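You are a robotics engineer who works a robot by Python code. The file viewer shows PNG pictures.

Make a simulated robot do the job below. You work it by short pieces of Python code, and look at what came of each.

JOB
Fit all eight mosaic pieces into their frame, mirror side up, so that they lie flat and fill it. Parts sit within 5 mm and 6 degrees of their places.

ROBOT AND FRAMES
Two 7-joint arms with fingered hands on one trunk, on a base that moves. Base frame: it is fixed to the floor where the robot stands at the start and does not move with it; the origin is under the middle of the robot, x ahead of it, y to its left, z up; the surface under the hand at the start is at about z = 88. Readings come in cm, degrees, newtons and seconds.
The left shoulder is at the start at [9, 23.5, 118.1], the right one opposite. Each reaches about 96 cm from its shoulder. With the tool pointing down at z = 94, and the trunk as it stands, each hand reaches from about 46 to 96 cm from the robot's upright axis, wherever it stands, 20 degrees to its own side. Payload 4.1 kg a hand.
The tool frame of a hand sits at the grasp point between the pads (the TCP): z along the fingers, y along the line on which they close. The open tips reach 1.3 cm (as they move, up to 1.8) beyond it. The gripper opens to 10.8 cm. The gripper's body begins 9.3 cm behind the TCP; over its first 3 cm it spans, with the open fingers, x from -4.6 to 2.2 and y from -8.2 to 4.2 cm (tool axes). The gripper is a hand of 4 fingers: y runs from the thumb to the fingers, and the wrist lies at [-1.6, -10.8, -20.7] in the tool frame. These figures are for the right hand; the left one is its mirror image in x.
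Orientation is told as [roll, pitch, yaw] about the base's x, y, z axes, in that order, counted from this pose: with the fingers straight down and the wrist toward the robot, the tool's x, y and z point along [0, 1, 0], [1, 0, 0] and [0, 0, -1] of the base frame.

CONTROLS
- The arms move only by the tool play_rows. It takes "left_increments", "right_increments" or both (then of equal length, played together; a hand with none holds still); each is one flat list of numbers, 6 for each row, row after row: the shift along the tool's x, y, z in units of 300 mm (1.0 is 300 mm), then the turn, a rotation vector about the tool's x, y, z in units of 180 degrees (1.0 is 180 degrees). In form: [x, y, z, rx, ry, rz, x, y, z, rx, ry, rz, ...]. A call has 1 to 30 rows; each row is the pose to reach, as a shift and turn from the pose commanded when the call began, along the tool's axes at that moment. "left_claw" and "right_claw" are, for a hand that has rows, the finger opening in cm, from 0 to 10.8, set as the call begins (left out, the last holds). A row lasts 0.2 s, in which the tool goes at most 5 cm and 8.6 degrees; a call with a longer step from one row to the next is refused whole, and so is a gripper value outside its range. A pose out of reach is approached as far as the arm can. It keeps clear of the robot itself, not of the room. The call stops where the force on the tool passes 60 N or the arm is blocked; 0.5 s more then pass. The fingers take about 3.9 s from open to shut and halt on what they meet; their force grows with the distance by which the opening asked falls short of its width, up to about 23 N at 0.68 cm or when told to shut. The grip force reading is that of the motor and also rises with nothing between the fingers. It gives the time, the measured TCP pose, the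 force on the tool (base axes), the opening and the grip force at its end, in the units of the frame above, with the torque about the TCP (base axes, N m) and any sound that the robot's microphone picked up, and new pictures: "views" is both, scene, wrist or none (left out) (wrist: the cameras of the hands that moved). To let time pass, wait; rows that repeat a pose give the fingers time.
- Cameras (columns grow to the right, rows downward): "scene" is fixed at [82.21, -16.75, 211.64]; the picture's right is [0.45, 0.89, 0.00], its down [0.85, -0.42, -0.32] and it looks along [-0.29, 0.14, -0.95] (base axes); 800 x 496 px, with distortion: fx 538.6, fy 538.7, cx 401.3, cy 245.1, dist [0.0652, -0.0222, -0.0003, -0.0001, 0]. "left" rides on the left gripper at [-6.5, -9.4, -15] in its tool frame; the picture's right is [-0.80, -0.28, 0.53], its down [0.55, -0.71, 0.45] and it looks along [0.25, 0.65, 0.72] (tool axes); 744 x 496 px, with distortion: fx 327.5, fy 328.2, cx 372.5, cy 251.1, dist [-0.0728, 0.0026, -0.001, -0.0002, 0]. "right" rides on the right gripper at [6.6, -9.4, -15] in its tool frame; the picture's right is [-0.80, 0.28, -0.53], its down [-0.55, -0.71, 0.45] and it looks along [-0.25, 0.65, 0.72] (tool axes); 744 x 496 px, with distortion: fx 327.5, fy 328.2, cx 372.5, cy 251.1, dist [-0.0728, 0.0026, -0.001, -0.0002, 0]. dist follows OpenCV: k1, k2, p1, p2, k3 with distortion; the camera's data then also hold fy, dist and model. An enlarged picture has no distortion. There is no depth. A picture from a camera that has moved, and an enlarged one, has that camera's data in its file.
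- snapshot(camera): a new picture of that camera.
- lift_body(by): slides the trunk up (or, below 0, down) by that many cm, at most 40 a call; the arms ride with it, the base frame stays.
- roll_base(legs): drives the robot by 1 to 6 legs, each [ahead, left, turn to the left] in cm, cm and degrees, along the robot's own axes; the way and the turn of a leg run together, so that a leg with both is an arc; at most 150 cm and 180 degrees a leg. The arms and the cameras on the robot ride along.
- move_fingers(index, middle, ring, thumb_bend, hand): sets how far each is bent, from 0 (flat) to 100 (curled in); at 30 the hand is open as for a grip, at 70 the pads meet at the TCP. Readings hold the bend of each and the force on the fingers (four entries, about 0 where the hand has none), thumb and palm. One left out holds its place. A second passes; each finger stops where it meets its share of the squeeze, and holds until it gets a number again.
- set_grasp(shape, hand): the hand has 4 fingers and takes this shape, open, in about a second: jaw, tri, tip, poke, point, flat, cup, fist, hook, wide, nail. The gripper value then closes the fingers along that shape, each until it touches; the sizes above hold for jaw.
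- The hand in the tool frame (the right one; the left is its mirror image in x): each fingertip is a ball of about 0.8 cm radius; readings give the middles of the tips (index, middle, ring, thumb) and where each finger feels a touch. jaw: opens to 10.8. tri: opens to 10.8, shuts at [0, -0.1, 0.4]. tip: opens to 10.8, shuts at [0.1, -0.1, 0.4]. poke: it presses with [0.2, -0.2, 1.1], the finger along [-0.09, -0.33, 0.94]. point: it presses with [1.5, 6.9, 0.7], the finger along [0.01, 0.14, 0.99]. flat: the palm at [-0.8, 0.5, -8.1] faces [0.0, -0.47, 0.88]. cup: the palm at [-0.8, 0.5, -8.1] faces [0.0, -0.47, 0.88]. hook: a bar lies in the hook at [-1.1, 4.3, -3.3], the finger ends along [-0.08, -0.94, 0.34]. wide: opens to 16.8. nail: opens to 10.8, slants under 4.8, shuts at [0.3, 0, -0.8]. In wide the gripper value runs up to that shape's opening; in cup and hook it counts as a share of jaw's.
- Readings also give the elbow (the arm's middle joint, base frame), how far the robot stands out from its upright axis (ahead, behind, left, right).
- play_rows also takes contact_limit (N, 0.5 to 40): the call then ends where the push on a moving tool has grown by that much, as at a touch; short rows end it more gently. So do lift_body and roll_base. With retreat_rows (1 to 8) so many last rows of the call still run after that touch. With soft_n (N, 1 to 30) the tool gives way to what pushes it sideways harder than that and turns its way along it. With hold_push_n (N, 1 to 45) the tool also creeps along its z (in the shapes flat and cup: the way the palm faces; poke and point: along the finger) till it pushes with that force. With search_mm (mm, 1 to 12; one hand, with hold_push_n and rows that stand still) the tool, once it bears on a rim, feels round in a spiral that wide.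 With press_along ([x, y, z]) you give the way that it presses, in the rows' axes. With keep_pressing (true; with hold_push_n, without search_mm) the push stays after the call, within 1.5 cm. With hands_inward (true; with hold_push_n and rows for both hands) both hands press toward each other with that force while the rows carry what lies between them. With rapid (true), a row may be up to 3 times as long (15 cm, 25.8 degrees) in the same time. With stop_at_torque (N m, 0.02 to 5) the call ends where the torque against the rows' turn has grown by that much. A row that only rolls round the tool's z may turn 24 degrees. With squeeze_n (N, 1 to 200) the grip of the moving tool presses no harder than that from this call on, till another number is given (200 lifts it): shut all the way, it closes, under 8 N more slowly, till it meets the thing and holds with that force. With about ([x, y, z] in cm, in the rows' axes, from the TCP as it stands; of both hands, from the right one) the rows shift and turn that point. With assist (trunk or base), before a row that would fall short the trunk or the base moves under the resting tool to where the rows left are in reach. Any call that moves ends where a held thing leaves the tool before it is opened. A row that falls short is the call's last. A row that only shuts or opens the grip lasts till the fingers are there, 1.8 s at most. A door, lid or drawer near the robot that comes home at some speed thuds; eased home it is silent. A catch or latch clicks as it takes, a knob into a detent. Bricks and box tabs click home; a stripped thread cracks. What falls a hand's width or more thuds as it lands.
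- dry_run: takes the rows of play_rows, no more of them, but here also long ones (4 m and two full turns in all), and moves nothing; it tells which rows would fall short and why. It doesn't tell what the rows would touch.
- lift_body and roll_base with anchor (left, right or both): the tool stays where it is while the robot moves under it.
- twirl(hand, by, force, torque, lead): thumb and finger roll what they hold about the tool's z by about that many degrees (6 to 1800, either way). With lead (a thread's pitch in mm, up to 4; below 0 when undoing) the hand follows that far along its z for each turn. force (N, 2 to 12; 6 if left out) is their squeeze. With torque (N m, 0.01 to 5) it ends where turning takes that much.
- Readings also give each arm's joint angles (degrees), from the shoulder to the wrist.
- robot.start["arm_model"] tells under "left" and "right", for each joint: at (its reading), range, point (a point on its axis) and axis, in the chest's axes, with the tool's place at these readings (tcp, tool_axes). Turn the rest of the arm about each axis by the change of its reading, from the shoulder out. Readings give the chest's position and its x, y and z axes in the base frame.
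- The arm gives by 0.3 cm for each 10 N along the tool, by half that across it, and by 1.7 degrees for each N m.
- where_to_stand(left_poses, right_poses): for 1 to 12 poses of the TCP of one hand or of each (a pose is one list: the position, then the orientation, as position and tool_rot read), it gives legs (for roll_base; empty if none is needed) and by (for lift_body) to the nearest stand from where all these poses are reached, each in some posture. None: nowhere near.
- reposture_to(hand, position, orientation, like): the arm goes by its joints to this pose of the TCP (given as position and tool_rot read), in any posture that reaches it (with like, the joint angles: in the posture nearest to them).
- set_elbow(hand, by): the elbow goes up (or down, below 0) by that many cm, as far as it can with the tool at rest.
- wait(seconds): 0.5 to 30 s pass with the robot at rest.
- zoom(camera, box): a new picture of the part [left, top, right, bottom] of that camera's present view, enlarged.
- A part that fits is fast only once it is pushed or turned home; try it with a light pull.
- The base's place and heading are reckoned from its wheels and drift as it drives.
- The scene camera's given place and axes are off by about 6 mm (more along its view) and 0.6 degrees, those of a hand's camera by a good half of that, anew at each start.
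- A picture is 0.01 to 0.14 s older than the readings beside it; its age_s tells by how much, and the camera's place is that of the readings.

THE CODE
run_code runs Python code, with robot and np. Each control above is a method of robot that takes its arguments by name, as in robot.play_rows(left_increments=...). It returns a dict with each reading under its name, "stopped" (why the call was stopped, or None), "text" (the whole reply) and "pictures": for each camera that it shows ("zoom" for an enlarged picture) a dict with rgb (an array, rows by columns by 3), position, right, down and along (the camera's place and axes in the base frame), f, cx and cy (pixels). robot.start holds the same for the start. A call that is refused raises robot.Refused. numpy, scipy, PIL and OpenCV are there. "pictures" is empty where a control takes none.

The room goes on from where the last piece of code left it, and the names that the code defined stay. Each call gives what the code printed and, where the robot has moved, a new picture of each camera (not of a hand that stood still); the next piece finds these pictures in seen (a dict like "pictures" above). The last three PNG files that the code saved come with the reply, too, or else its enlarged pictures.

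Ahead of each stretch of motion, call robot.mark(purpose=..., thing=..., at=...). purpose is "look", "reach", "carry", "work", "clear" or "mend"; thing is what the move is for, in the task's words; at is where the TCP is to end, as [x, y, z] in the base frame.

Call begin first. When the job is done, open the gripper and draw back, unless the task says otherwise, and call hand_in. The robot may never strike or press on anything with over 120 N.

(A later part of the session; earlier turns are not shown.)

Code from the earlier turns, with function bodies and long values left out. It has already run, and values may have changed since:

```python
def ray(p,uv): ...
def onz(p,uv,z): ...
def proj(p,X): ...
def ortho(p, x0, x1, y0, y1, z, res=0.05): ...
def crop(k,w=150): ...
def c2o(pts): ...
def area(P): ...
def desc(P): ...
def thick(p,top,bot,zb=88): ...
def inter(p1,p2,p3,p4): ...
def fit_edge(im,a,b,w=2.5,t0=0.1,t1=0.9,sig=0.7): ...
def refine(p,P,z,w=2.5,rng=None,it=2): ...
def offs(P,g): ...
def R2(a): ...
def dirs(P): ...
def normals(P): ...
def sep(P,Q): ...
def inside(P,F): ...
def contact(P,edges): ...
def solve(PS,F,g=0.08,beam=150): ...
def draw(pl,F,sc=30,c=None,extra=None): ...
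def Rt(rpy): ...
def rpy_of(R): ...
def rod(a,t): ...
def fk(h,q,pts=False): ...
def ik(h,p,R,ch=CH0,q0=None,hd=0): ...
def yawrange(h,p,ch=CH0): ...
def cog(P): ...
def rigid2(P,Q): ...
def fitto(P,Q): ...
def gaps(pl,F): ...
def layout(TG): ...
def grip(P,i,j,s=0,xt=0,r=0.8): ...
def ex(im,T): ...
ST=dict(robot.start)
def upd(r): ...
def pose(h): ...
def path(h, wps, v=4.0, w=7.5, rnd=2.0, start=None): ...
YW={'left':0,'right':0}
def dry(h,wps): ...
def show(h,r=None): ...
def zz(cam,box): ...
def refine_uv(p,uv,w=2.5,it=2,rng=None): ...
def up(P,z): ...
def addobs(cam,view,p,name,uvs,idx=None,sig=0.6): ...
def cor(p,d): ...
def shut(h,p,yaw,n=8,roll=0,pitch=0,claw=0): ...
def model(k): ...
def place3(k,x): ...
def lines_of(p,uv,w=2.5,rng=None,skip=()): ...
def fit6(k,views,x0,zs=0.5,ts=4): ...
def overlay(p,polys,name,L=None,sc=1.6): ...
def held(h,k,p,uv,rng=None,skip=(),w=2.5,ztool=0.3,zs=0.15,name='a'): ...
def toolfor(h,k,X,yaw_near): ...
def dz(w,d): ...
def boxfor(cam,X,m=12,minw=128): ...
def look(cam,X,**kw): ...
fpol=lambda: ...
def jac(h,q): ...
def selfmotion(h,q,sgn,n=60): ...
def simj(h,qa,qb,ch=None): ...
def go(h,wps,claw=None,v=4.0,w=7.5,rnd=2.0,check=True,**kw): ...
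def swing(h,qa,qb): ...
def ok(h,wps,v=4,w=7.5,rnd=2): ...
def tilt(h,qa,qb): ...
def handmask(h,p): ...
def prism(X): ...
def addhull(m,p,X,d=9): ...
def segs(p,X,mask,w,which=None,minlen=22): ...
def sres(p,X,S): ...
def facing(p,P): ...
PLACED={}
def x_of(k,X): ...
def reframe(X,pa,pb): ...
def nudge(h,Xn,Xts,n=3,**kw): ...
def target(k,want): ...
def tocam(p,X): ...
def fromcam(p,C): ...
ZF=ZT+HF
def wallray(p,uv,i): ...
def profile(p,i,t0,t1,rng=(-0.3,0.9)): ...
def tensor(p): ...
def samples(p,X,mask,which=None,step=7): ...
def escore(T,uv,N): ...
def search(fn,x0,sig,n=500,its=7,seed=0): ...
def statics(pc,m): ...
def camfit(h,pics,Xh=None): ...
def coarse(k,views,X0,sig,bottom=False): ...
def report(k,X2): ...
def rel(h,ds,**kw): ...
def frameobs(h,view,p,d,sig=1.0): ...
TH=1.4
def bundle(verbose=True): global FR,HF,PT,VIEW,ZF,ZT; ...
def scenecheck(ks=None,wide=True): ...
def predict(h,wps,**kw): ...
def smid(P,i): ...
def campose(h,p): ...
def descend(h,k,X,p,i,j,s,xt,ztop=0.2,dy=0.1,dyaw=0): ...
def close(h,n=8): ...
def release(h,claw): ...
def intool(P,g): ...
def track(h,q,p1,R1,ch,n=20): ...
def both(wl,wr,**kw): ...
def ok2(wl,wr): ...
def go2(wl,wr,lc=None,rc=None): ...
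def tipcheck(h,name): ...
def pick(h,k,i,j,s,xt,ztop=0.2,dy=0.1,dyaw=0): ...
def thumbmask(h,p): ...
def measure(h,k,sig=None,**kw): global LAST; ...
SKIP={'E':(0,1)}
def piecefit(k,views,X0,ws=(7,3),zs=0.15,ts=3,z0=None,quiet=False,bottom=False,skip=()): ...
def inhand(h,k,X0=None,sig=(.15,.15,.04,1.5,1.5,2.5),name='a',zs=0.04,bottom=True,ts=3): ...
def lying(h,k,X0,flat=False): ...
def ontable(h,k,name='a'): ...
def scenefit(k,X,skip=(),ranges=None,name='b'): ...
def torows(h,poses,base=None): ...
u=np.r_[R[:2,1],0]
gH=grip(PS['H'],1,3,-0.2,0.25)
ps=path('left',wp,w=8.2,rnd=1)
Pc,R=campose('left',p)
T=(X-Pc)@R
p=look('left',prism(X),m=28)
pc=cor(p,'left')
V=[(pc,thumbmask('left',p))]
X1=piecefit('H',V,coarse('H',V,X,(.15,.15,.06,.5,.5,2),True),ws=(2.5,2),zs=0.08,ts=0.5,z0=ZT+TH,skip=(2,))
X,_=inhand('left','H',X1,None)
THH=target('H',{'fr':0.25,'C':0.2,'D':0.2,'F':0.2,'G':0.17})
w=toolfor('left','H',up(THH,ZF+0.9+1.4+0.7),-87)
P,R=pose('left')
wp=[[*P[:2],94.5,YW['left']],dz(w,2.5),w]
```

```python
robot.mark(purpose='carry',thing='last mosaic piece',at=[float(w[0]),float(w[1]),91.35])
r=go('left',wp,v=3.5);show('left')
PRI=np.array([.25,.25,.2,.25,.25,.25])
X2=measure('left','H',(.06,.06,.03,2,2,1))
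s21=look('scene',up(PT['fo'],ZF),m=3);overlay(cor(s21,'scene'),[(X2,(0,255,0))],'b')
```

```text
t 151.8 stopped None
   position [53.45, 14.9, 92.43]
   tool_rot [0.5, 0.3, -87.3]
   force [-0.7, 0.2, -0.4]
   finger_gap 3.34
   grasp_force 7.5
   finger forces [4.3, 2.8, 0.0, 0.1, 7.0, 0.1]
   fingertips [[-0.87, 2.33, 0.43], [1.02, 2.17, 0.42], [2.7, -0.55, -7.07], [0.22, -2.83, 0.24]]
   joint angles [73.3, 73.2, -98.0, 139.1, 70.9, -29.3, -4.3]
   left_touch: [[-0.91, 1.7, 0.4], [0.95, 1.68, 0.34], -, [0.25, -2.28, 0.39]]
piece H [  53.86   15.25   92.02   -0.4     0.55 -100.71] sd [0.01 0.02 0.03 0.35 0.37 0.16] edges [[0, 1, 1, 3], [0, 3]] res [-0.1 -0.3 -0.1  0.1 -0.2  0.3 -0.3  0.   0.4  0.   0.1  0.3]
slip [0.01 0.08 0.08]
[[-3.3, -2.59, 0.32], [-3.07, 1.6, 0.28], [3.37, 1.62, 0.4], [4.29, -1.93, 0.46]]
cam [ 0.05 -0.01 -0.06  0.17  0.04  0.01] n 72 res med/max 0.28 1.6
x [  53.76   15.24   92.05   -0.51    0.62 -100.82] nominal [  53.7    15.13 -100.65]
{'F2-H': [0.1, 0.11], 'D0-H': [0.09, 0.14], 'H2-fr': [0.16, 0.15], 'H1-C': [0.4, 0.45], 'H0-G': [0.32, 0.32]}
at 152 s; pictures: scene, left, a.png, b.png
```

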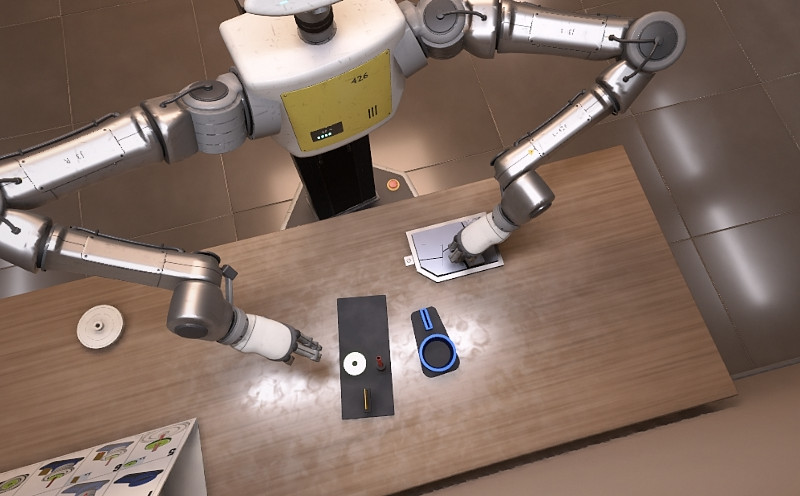

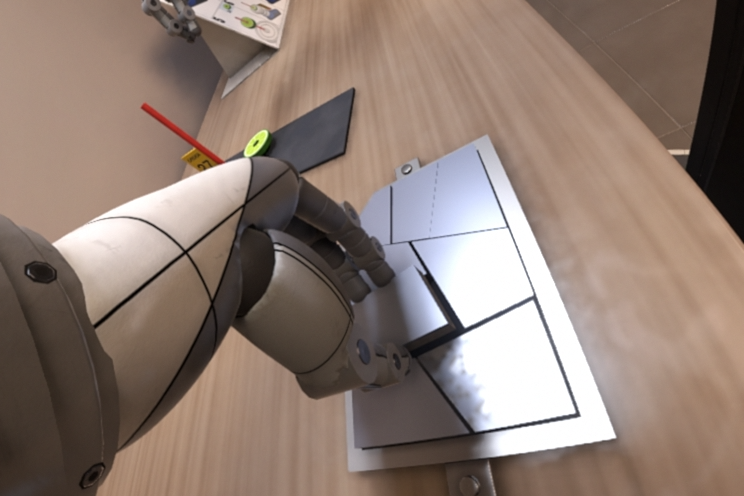

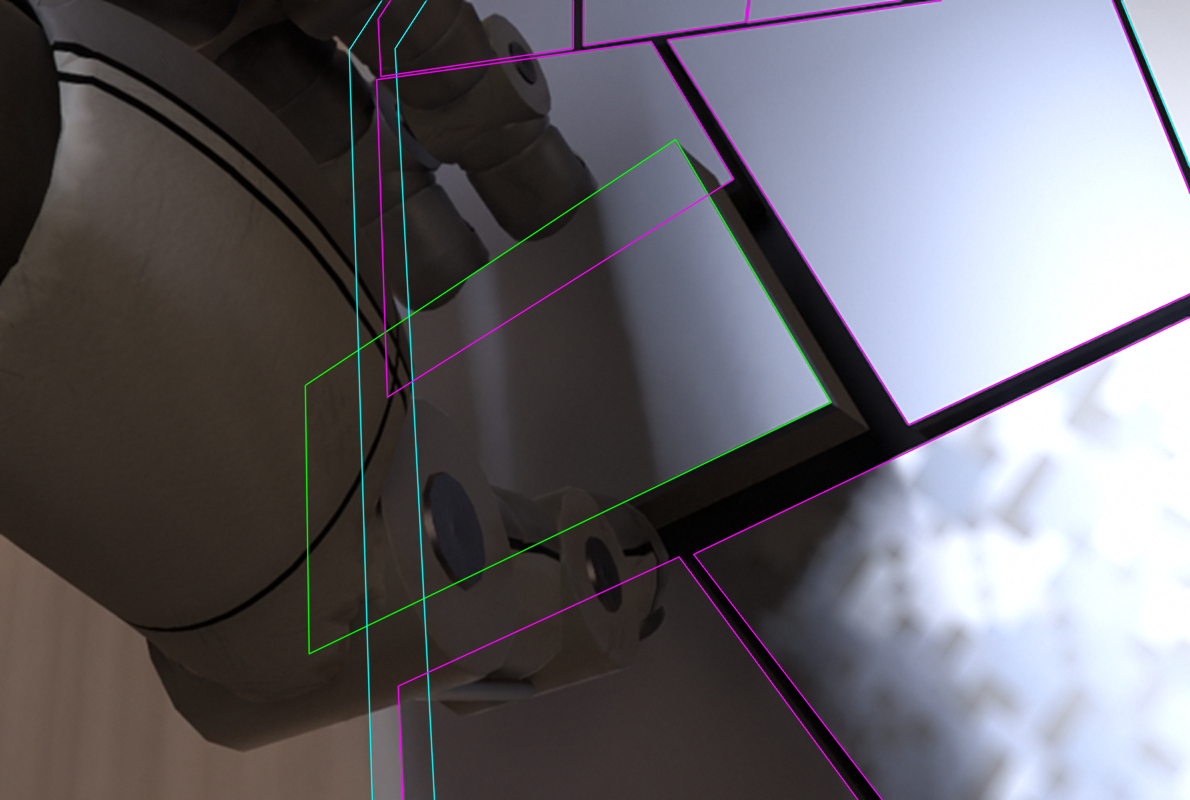

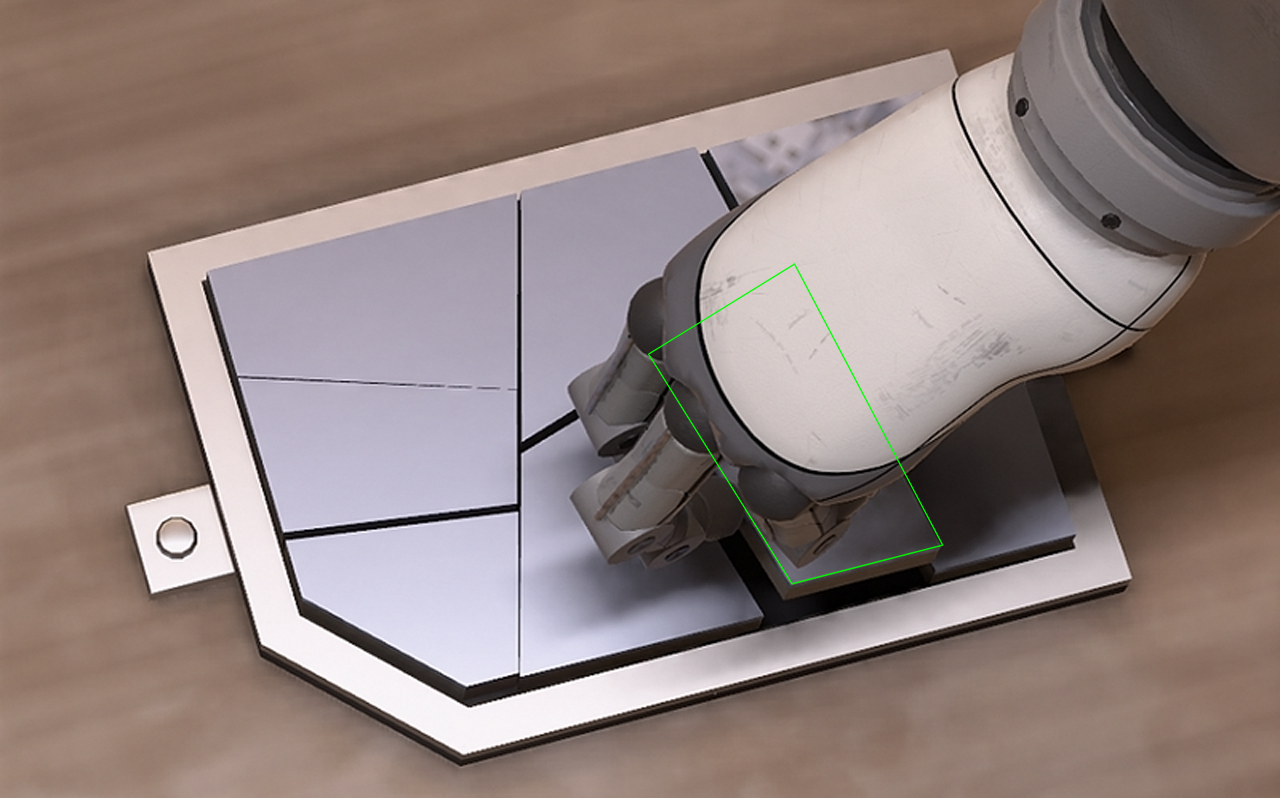

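```python
THH=target('H',{'fr':0.28,'C':0.26,'D':0.26,'F':0.26,'G':0.17})
r=nudge('left',X2,[up(THH,ZF+2.6),up(THH,ZF+1.98)],[2,3],contact_limit=3.5);show('left')
X2=measure('left','H')
Y=scenefit('H',X2,ranges={2:(0,1),3:(0,0.25),1:(0.75,1)})
```

```text
target shift [-0.09 -0.04 -0.22] res [-0.    0.01 -0.02  0.04 -0.01 -0.02 -0.    0.04 -0.01 -0.02]
t 153.3 stopped None
   position [53.38, 14.64, 91.4]
   tool_rot [0.6, 0.8, -87.3]
   force [0.1, 0.0, -0.5]
   finger_gap 3.45
   grasp_force 8.2
   finger forces [4.5, 2.7, 0.0, 0.0, 7.2, 0.1]
   fingertips [[-0.87, 2.33, 0.43], [1.02, 2.17, 0.42], [2.7, -0.55, -7.07], [0.22, -2.83, 0.24]]
   joint angles [71.8, 72.1, -98.0, 138.5, 68.1, -29.7, -2.9]
   left_touch: [[-0.9, 1.69, 0.4], [0.99, 1.62, 0.4], -, [0.25, -2.21, 0.39]]
piece H [  53.96   15.02   90.99    0.18    0.18 -100.76] sd [0.01 0.02 0.04 0.3  0.38 0.2 ] edges [[0, 1, 1, 3]] res [ 0.  -0.   0.1 -0.1 -0.3  0.2 -0.1  0. ]
slip [0.02 0.06 0.07]
[[-3.22, -2.51, 0.36], [-2.99, 1.68, 0.32], [3.45, 1.7, 0.4], [4.37, -1.85, 0.45]]
cam [ 0.08 -0.09 -0.04  0.05  0.15 -0.05] n 74 res med/max 0.26 2.1
x [  53.79   15.     90.99    0.2     0.34 -100.81] nominal [  53.7    15.13 -100.65]
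{'F2-H': [0.34, 0.35], 'D0-H': [0.33, 0.38], 'H2-fr': [0.07, 0.07], 'H1-C': [0.16, 0.21], 'H0-G': [0.33, 0.33]}
piece H [  53.81   15.06   90.99    0.2     0.34 -101.62] sd [0.02 0.03 0.   0.02 0.02 0.54] edges [[1, 2, 3]] res [ 0.3 -0.2 -0.4  0.4  0.5 -0.3]
x [  53.81   15.06   90.99    0.2     0.34 -101.62] nominal [  53.7    15.13 -100.65]
{'F2-H': [0.27, 0.35], 'D0-H': [0.22, 0.31], 'H2-fr': [0.09, 0.03], 'H1-C': [0.26, 0.22], 'H0-G': [0.38, 0.32]}
at 153 s; pictures: scene, left, a.png, b.png
```

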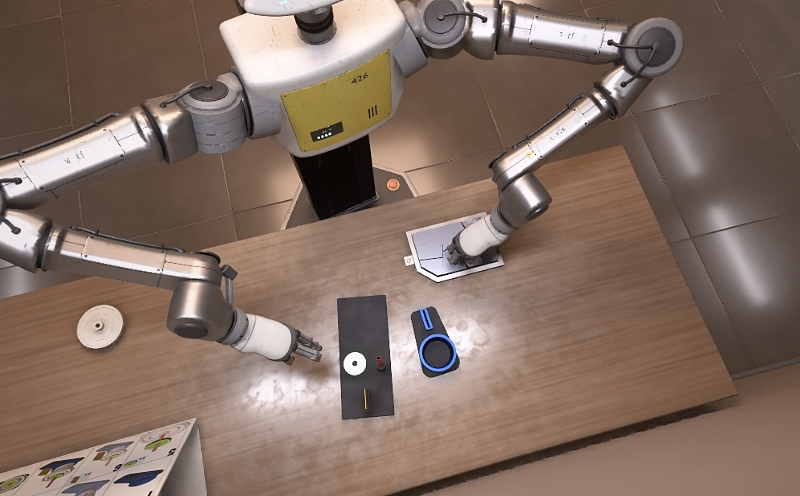

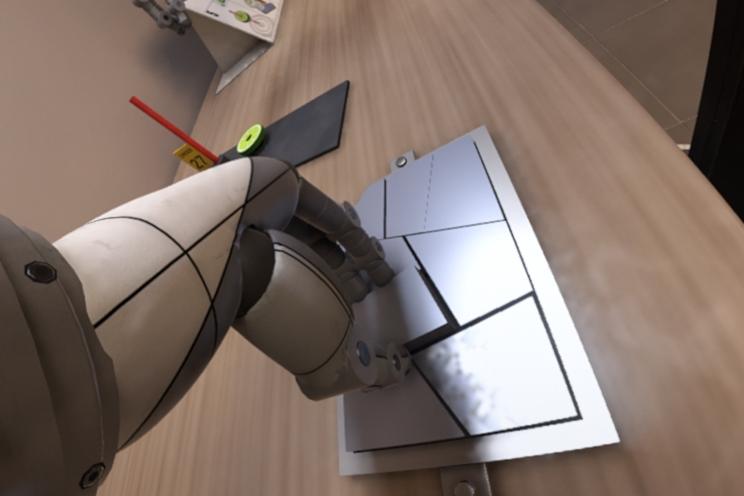

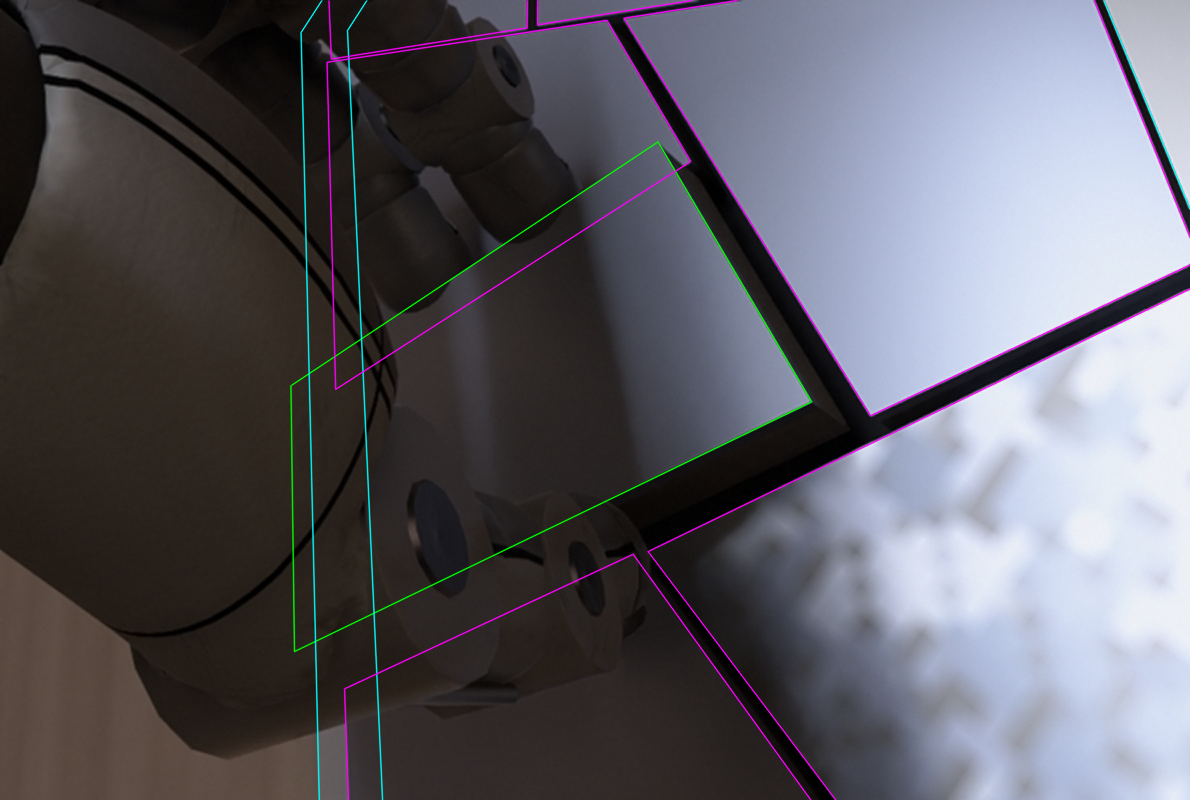

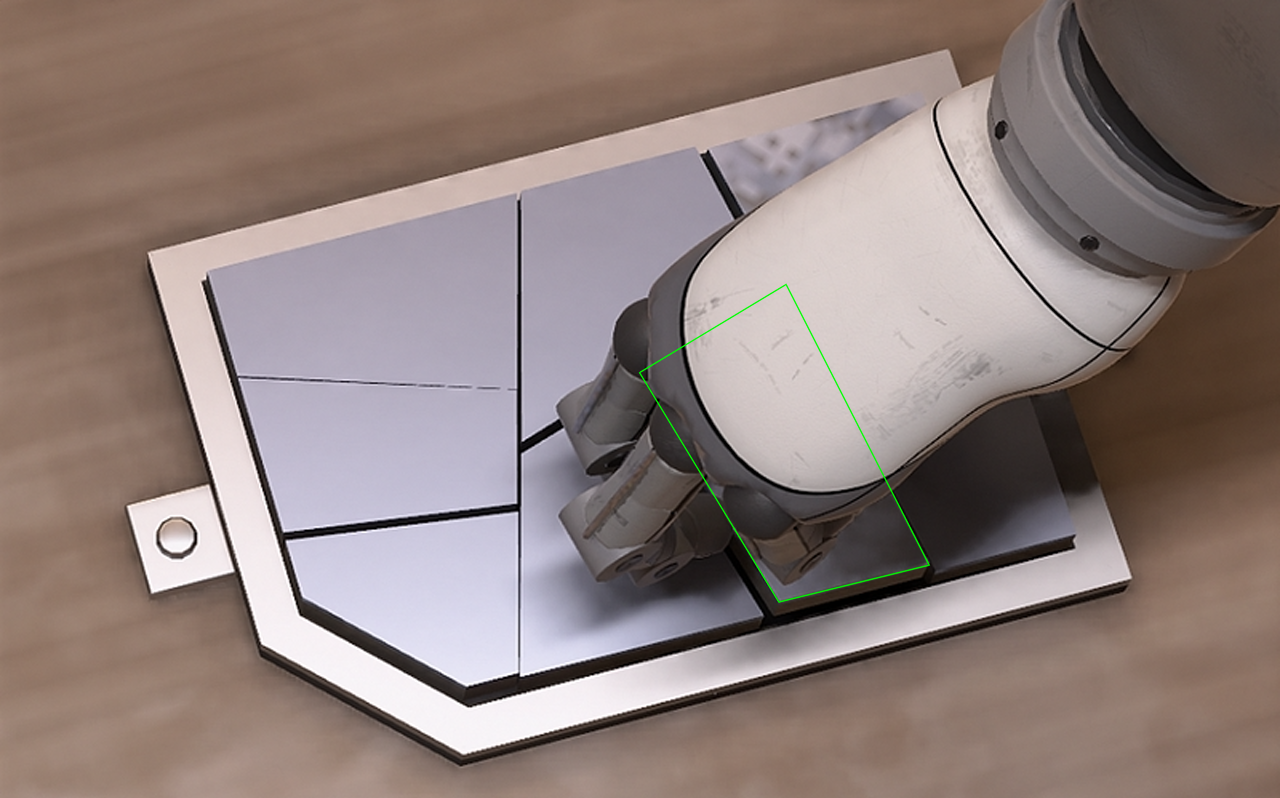

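```python
print(pose('left'))
print(X2, THH)
```

```text
(array([53.38, 14.64, 91.4 ]), array([[ 1.  ,  0.05,  0.01],
       [ 0.05, -1.  ,  0.01],
       [ 0.01, -0.01, -1.  ]]))
[[50.15 17.04 91.02]
 [50.58 12.87 91.  ]
 [57.01 13.14 90.96]
 [57.77 16.73 90.97]] [[49.97 17.13]
 [50.4  12.96]
 [56.83 13.23]
 [57.59 16.82]]
at 153 s; pictures: none, as the robot has not moved
```

```python
robot.mark(purpose='carry',thing='last mosaic piece',at=[53.2,14.72,91.4])
r=nudge('left',X2,up(THH,ZF+1.94),2,contact_limit=3.5)
print(r['stopped'],r['text'][:900])
X2=measure('left','H');print(X2)
```

```text
None time: 154.2
left_position: [53.31, 14.85, 91.34]
left_tool_rot: [1.0, 0.7, -87.4]
left_force: [-0.9, 0.6, -0.9]
left_torque: [0.0, 0.02, 0.01]
left_finger_gap: 3.49
left_grasp_force: 7.9
left_shape: tri
left_bend: [59.0, 58.0, 100.0, 55.0]
left_finger forces: [4.4, 2.8, 0.0, 0.0, 7.1, 0.1]
left_fingertips: [[-0.87, 2.33, 0.43], [1.02, 2.17, 0.42], [2.7, -0.55, -7.07], [0.22, -2.83, 0.24]]
left_touch: [[-0.93, 1.67, 0.39], [1.03, 1.69, 0.43], -, [0.2, -2.17, 0.39]]
left_joint angles: [71.2, 72.5, -97.9, 138.9, 66.9, -29.5, -2.6]
left_elbow: [41.84, 54.16, 126.74]
right_position: [57.09, -30.01, 104.15]
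right_tool_rot: [-0.3, 0.0, 45.1]
right_force: [-1.0, 0.0, 0.2]
right_torque: [0.0, -0.01, 0.02]
right_finger_gap: 10.54
right_grasp_force: 0.0
right_shape: tri
right_bend: [30.0, 30.0, 95.0, 30.0]
right_finger forces: [0.0, 0.1, 0.0, 0.0, 0.1, 0.0]
right_fingertips: [[0.87, 6.18, 0.35], [-
piece H [  53.67   15.17   90.93   -0.13   -0.15 -100.88] sd [0.01 0.02 0.04 0.3  0.38 0.2 ] edges [[0, 1, 1, 3]] res [ 0.  -0.   0.1 -0.1 -0.1  0.2 -0.   0. ]
slip [0.   0.   0.01]
[[-3.25, -2.46, 0.35], [-3.02, 1.72, 0.3], [3.42, 1.75, 0.39], [4.34, -1.8, 0.46]]
cam [-0.02 -0.13  0.04 -0.27  0.14  0.06] n 70 res med/max 0.23 1.5
x [  53.64   15.14   90.92    0.18   -0.16 -100.83] nominal [  53.7    15.13 -100.65]
{'F2-H': [0.21, 0.22], 'D0-H': [0.19, 0.25], 'H2-fr': [0.25, 0.24], 'H1-C': [0.3, 0.35], 'H0-G': [0.19, 0.19]}
[[50.   17.18 90.92]
 [50.43 13.01 90.91]
 [56.86 13.28 90.92]
 [57.62 16.87 90.94]]
at 154 s; pictures: scene, a.png
```

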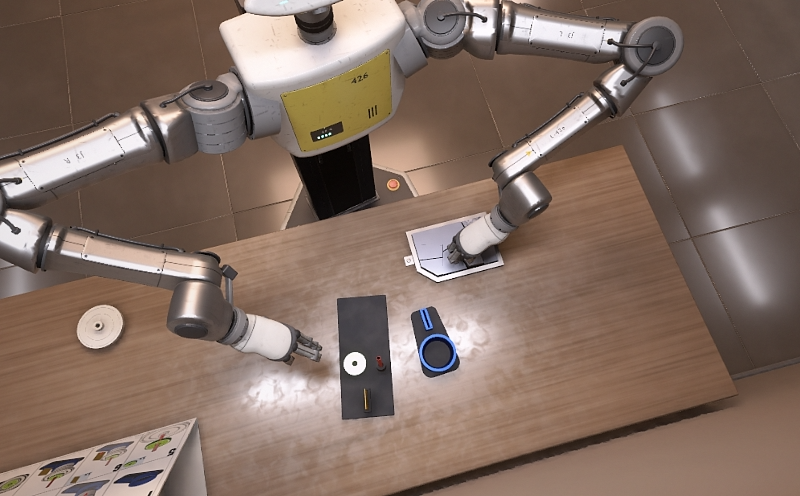

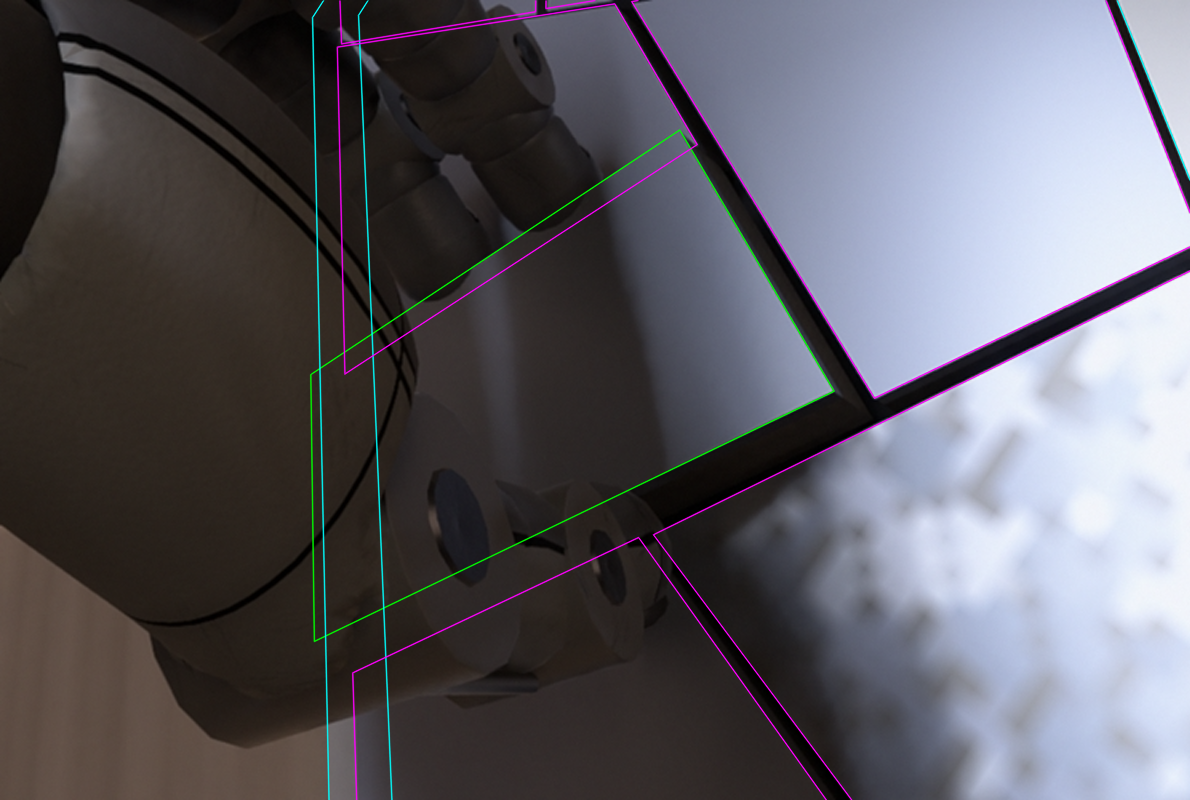

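```python
P,R=pose('left')
robot.mark(purpose='clear',thing='last mosaic piece',at=[float(v) for v in P])
r=release('left',5.0)
print(r['stopped'],r['text'][:600]);print([l for l in r['text'].split('\n') if 'sound' in l.lower()])
XH=lying('left','H',X2);print(XH)
```

```text
None time: 155.6
left_position: [53.3, 14.85, 91.37]
left_tool_rot: [1.0, 0.7, -87.4]
left_force: [0.0, 0.3, 1.1]
left_mean force: [0.07, 0.21, -0.13]
left_torque: [-0.02, -0.02, 0.01]
left_finger_gap: 4.98
left_grasp_force: 0.1
left_shape: tri
left_bend: [52.0, 52.0, 95.0, 51.0]
left_finger forces: [0.1, 0.1, 0.1, 0.0, 0.1, 0.0]
left_fingertips: [[-0.86, 3.2, 0.37], [0.99, 3.15, 0.37], [2.77, -0.63, -6.05], [0.36, -3.31, 0.29]]
left_joint angles: [71.2, 72.5, -97.9, 138.9, 66.9, -29.5, -2.6]
left_elbow: [41.84, 54.16, 126.74]
right_position: [57.08, -30.01, 104.16]
right_tool_rot: [-0.3, 0.0, 45.1
[]
cam [-0.01 -0.09  0.03 -0.16  0.07  0.03] n 72 res med/max 0.23 1.7
piece H [  53.46   15.06   89.96   -0.28    0.25 -100.63] sd [0.01 0.02 0.03 0.24 0.26 0.18] edges [[0, 1, 3]] res [-0.1  0.1 -0.1 -0.2 -0.  -0.2]
x [  53.46   15.06   89.96   -0.28    0.25 -100.63] nominal [  53.7    15.13 -100.65]
{'F2-H': [0.3, 0.29], 'D0-H': [0.29, 0.34], 'H2-fr': [0.41, 0.41], 'H1-C': [0.22, 0.28], 'H0-G': [-0.01, 0.01]}
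[[49.81 17.08 89.96]
 [50.25 12.91 89.98]
 [56.69 13.21 89.95]
 [57.43 16.8  89.93]]
at 156 s; pictures: scene, left, c.png
```

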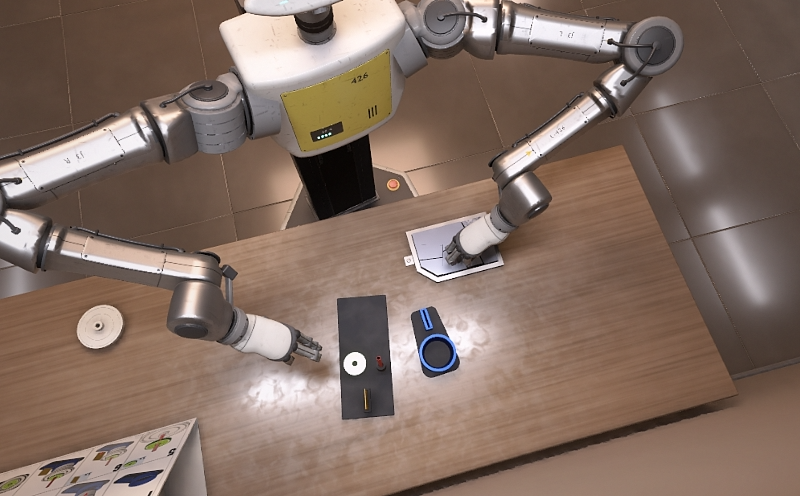

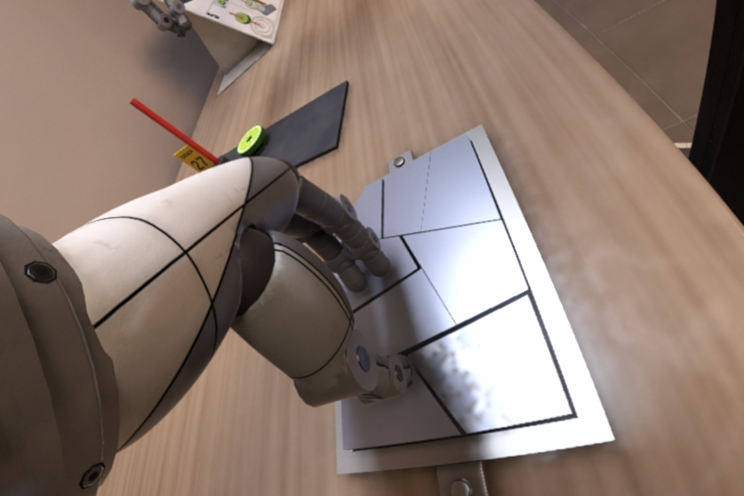

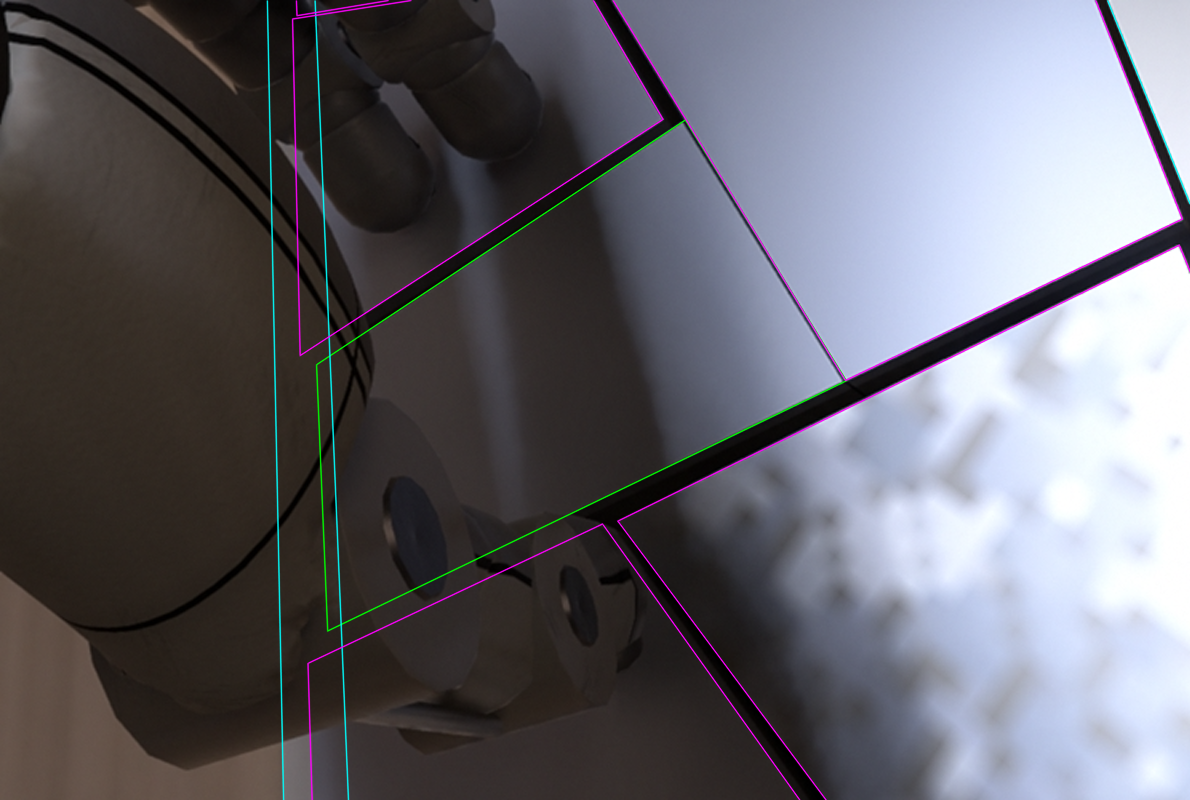

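```python
PLACED['H']=XH
```

```text
at 156 s; pictures: none, as the robot has not moved
```

```python
P,R=pose('left')
robot.mark(purpose='clear',thing='mosaic frame',at=[57,35,104])
r=go('left',[[P[0],P[1],97,YW['left']],[57,35,104,-60]],claw=10.8)
print(r['stopped'],r['text'][:600])
p=scenecheck()
```

```text
None time: 157.9
left_position: [56.83, 34.97, 104.03]
left_tool_rot: [-0.1, -0.2, -60.0]
left_force: [-0.4, -0.2, 0.5]
left_torque: [-0.02, 0.0, 0.02]
left_finger_gap: 10.5
left_grasp_force: 0.1
left_shape: tri
left_bend: [31.0, 30.0, 95.0, 31.0]
left_finger forces: [0.0, 0.0, 0.0, 0.1, 0.0, 0.0]
left_fingertips: [[-1.0, 5.89, 0.48], [0.93, 6.19, 0.54], [2.77, -0.63, -6.05], [0.7, -6.1, 0.24]]
left_joint angles: [82.2, 104.4, -91.9, 134.0, 111.3, -35.8, -25.8]
left_elbow: [24.02, 60.18, 137.19]
right_position: [57.09, -29.95, 104.17]
right_tool_rot: [-0.3, 0.0, 45.1]
right_force: [-0.3, -0.5, -0.2
piece A [ 45.97   8.6   89.96  -0.01  -0.03 -28.49] sd [0.02 0.01 0.   0.02 0.02 0.23] edges [[0, 2, 3]] res [ 0.1  0.1 -0.1  0.4  0.2 -0.1]
piece B [49.21  6.83 89.96  0.01 -0.06 69.48] sd [0.02 0.01 0.   0.02 0.02 0.3 ] edges [[0, 1, 3]] res [-0.1 -0.   0.2  0.2  0.1  0.3]
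piece E [ 52.75   6.11  89.96  -0.01  -0.02 141.38] sd [0.01 0.01 0.   0.02 0.02 0.25] edges [[0, 1, 2, 3, 4]] res [-0.  -0.   0.  -0.1  0.2 -0.2 -0.   0.  -0.2  0.2]
piece C [ 53.82  10.63  89.96  -0.02  -0.   -34.89] sd [0.01 0.02 0.   0.02 0.02 0.23] edges [[1, 2, 3]] res [0.1 0.3 0.1 0.  0.2 0.2]
piece F [ 55.21  19.32  89.96  -0.03   0.05 107.67] sd [0.01 0.01 0.   0.02 0.02 0.21] edges [[0, 1, 2, 3]] res [ 0.2  0.1 -0.   0.2  0.2  0.1  0.1  0. ]
piece D [ 49.31  19.7   89.96  -0.03  -0.02 -58.54] sd [0.01 0.01 0.   0.02 0.02 0.19] edges [[0, 1, 2, 3]] res [ 0.   0.1 -0.1  0.1  0.2 -0.1  0.   0. ]
piece G [ 47.93  14.06  89.96   0.    -0.04 165.62] sd [0.02 0.01 0.   0.02 0.02 0.24] edges [[0, 1, 2]] res [ 0.1 -0.   0.1 -0.1 -0.   0.1]
piece H [  53.5    15.06   89.96    0.02   -0.05 -100.4 ] sd [0.02 0.01 0.   0.02 0.02 0.2 ] edges [[1, 2, 3]] res [ 0.1  0.1 -0.   0.   0.1  0.1]
x [ 45.97   8.6   89.96  -0.01  -0.03 -28.49] nominal [ 46.07   8.67 -28.13]
{'G2-A': [0.09, 0.11], 'A3-fr': [0.12, 0.07], 'A0-fr': [0.11, 0.09], 'A1-B': [0.04, 0.02]}
x [49.21  6.83 89.96  0.01 -0.06 69.48] nominal [49.4   6.89 69.67]
{'C0-B': [0.11, 0.11], 'G2-B': [0.12, 0.12], 'A1-B': [0.04, 0.02], 'B3-fr': [0.1, 0.09], 'B0-E': [0.2, 0.19]}
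x [ 52.75   6.11  89.96  -0.01  -0.02 141.38] nominal [ 52.87   6.2  141.56]
{'C0-E': [0.08, 0.05], 'B0-E': [0.2, 0.19], 'E1-fr': [0.09, 0.07], 'E2-fr': [0.19, 0.17], 'E3-fr': [0.27, 0.28]}
x [ 53.82  10.63  89.96  -0.02  -0.   -34.89] nominal [ 53.82  10.83 -34.3 ]
{'H1-C': [0.21, 0.3], 'C1-fr': [0.17, 0.12], 'C3-G': [0.26, 0.24], 'C0-E': [0.08, 0.05], 'C0-B': [0.11, 0.11]}
x [ 55.21  19.32  89.96  -0.03   0.05 107.67] nominal [ 55.12  19.23 107.7 ]
{'F3-fr': [0.11, 0.11], 'F0-fr': [0.08, 0.08], 'F1-D': [0.23, 0.17], 'F2-H': [0.3, 0.27]}
x [ 49.31  19.7   89.96  -0.03  -0.02 -58.54] nominal [ 49.31  19.62 -59.28]
{'F1-D': [0.23, 0.17], 'D2-fr': [0.09, 0.15], 'D3-fr': [0.14, 0.21], 'D0-H': [0.3, 0.34], 'D0-G': [0.24, 0.3]}
x [ 47.93  14.06  89.96   0.    -0.04 165.62] nominal [ 48.06  14.14 165.83]
{'D0-G': [0.24, 0.3], 'H0-G': [0.02, 0.05], 'C3-G': [0.26, 0.24], 'G1-fr': [0.09, 0.08], 'G2-A': [0.09, 0.11], 'G2-B': [0.12, 0.12]}
x [  53.5    15.06   89.96    0.02   -0.05 -100.4 ] nominal [  53.7    15.13 -100.65]
{'F2-H': [0.3, 0.27], 'D0-H': [0.3, 0.34], 'H2-fr': [0.36, 0.38], 'H1-C': [0.21, 0.3], 'H0-G': [0.02, 0.05]}
at 158 s; pictures: scene, left, c.png
```

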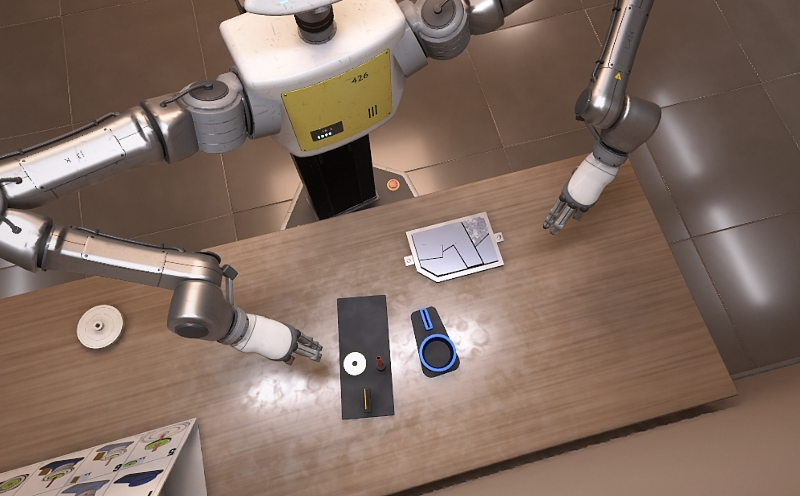

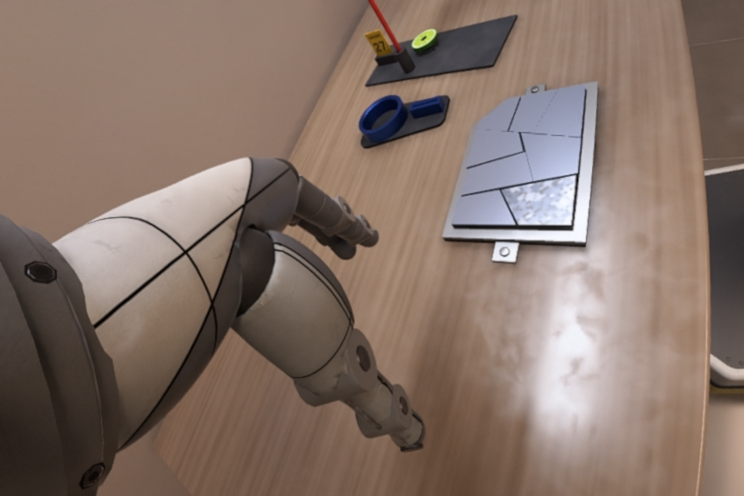

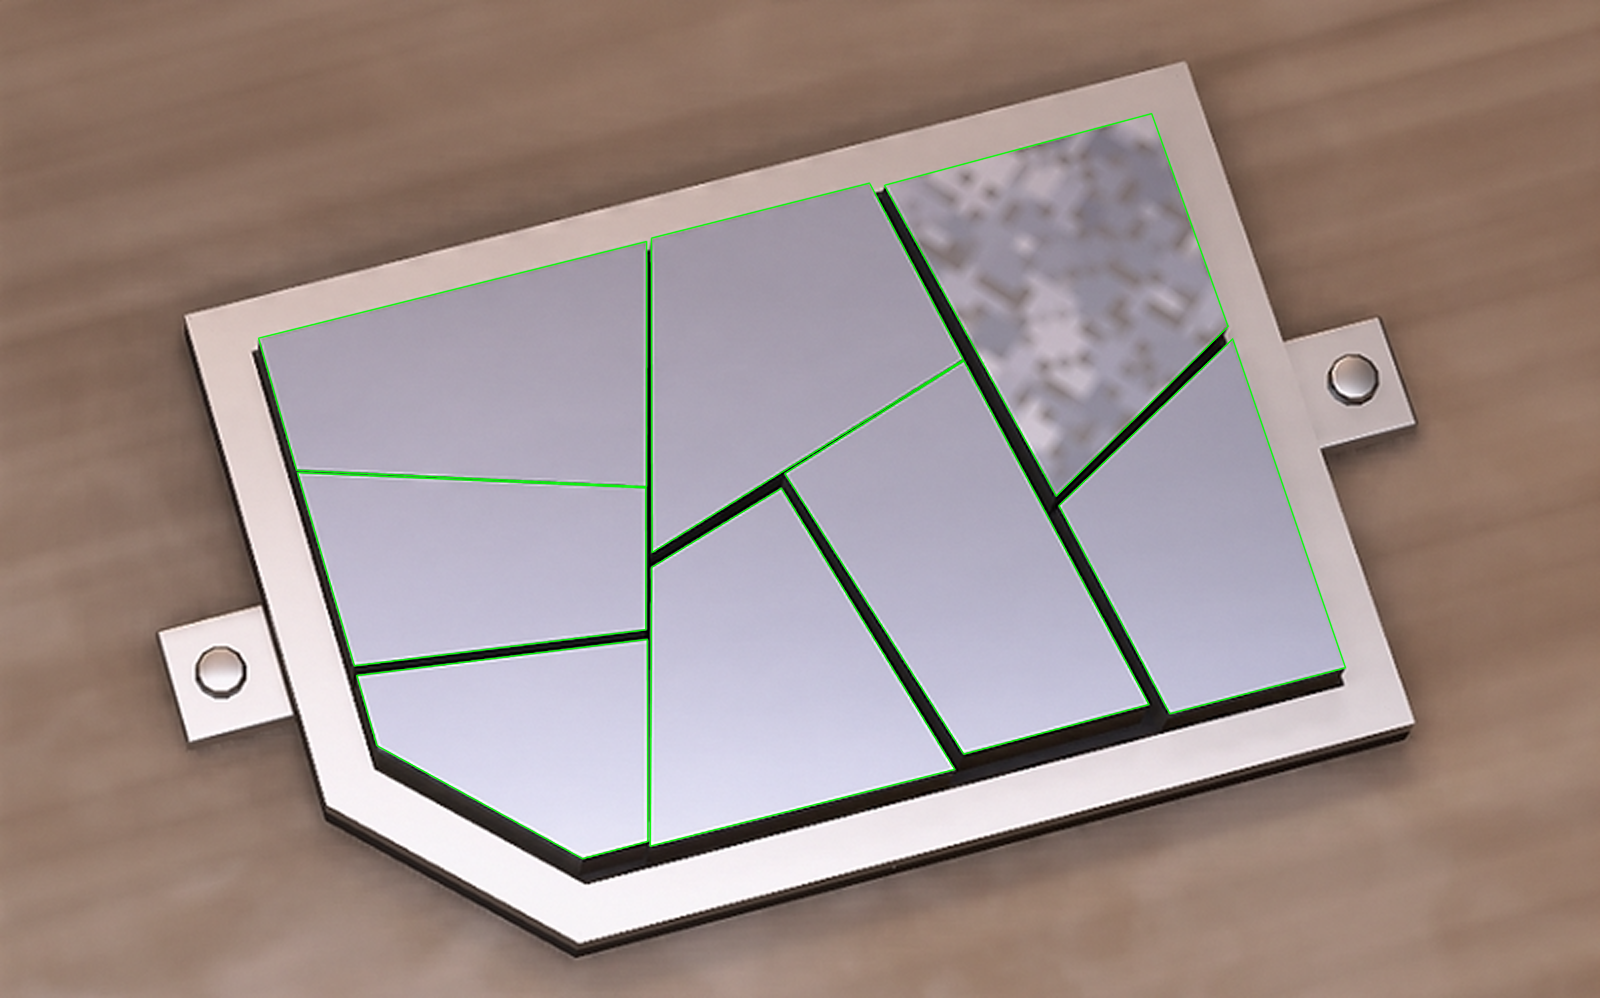

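```python
from PIL import Image
for h in ('left','right'):
    try:
        p=look(h,up(PT['fo'],ZF),m=6)
        Image.fromarray(p['rgb']).resize((p['rgb'].shape[1]*2,p['rgb'].shape[0]*2),Image.BICUBIC).save(f'final_{h}.png')
    except Exception as e: print(h,e)
```

```text
at 158 s; pictures: final_left.png, final_right.png
```

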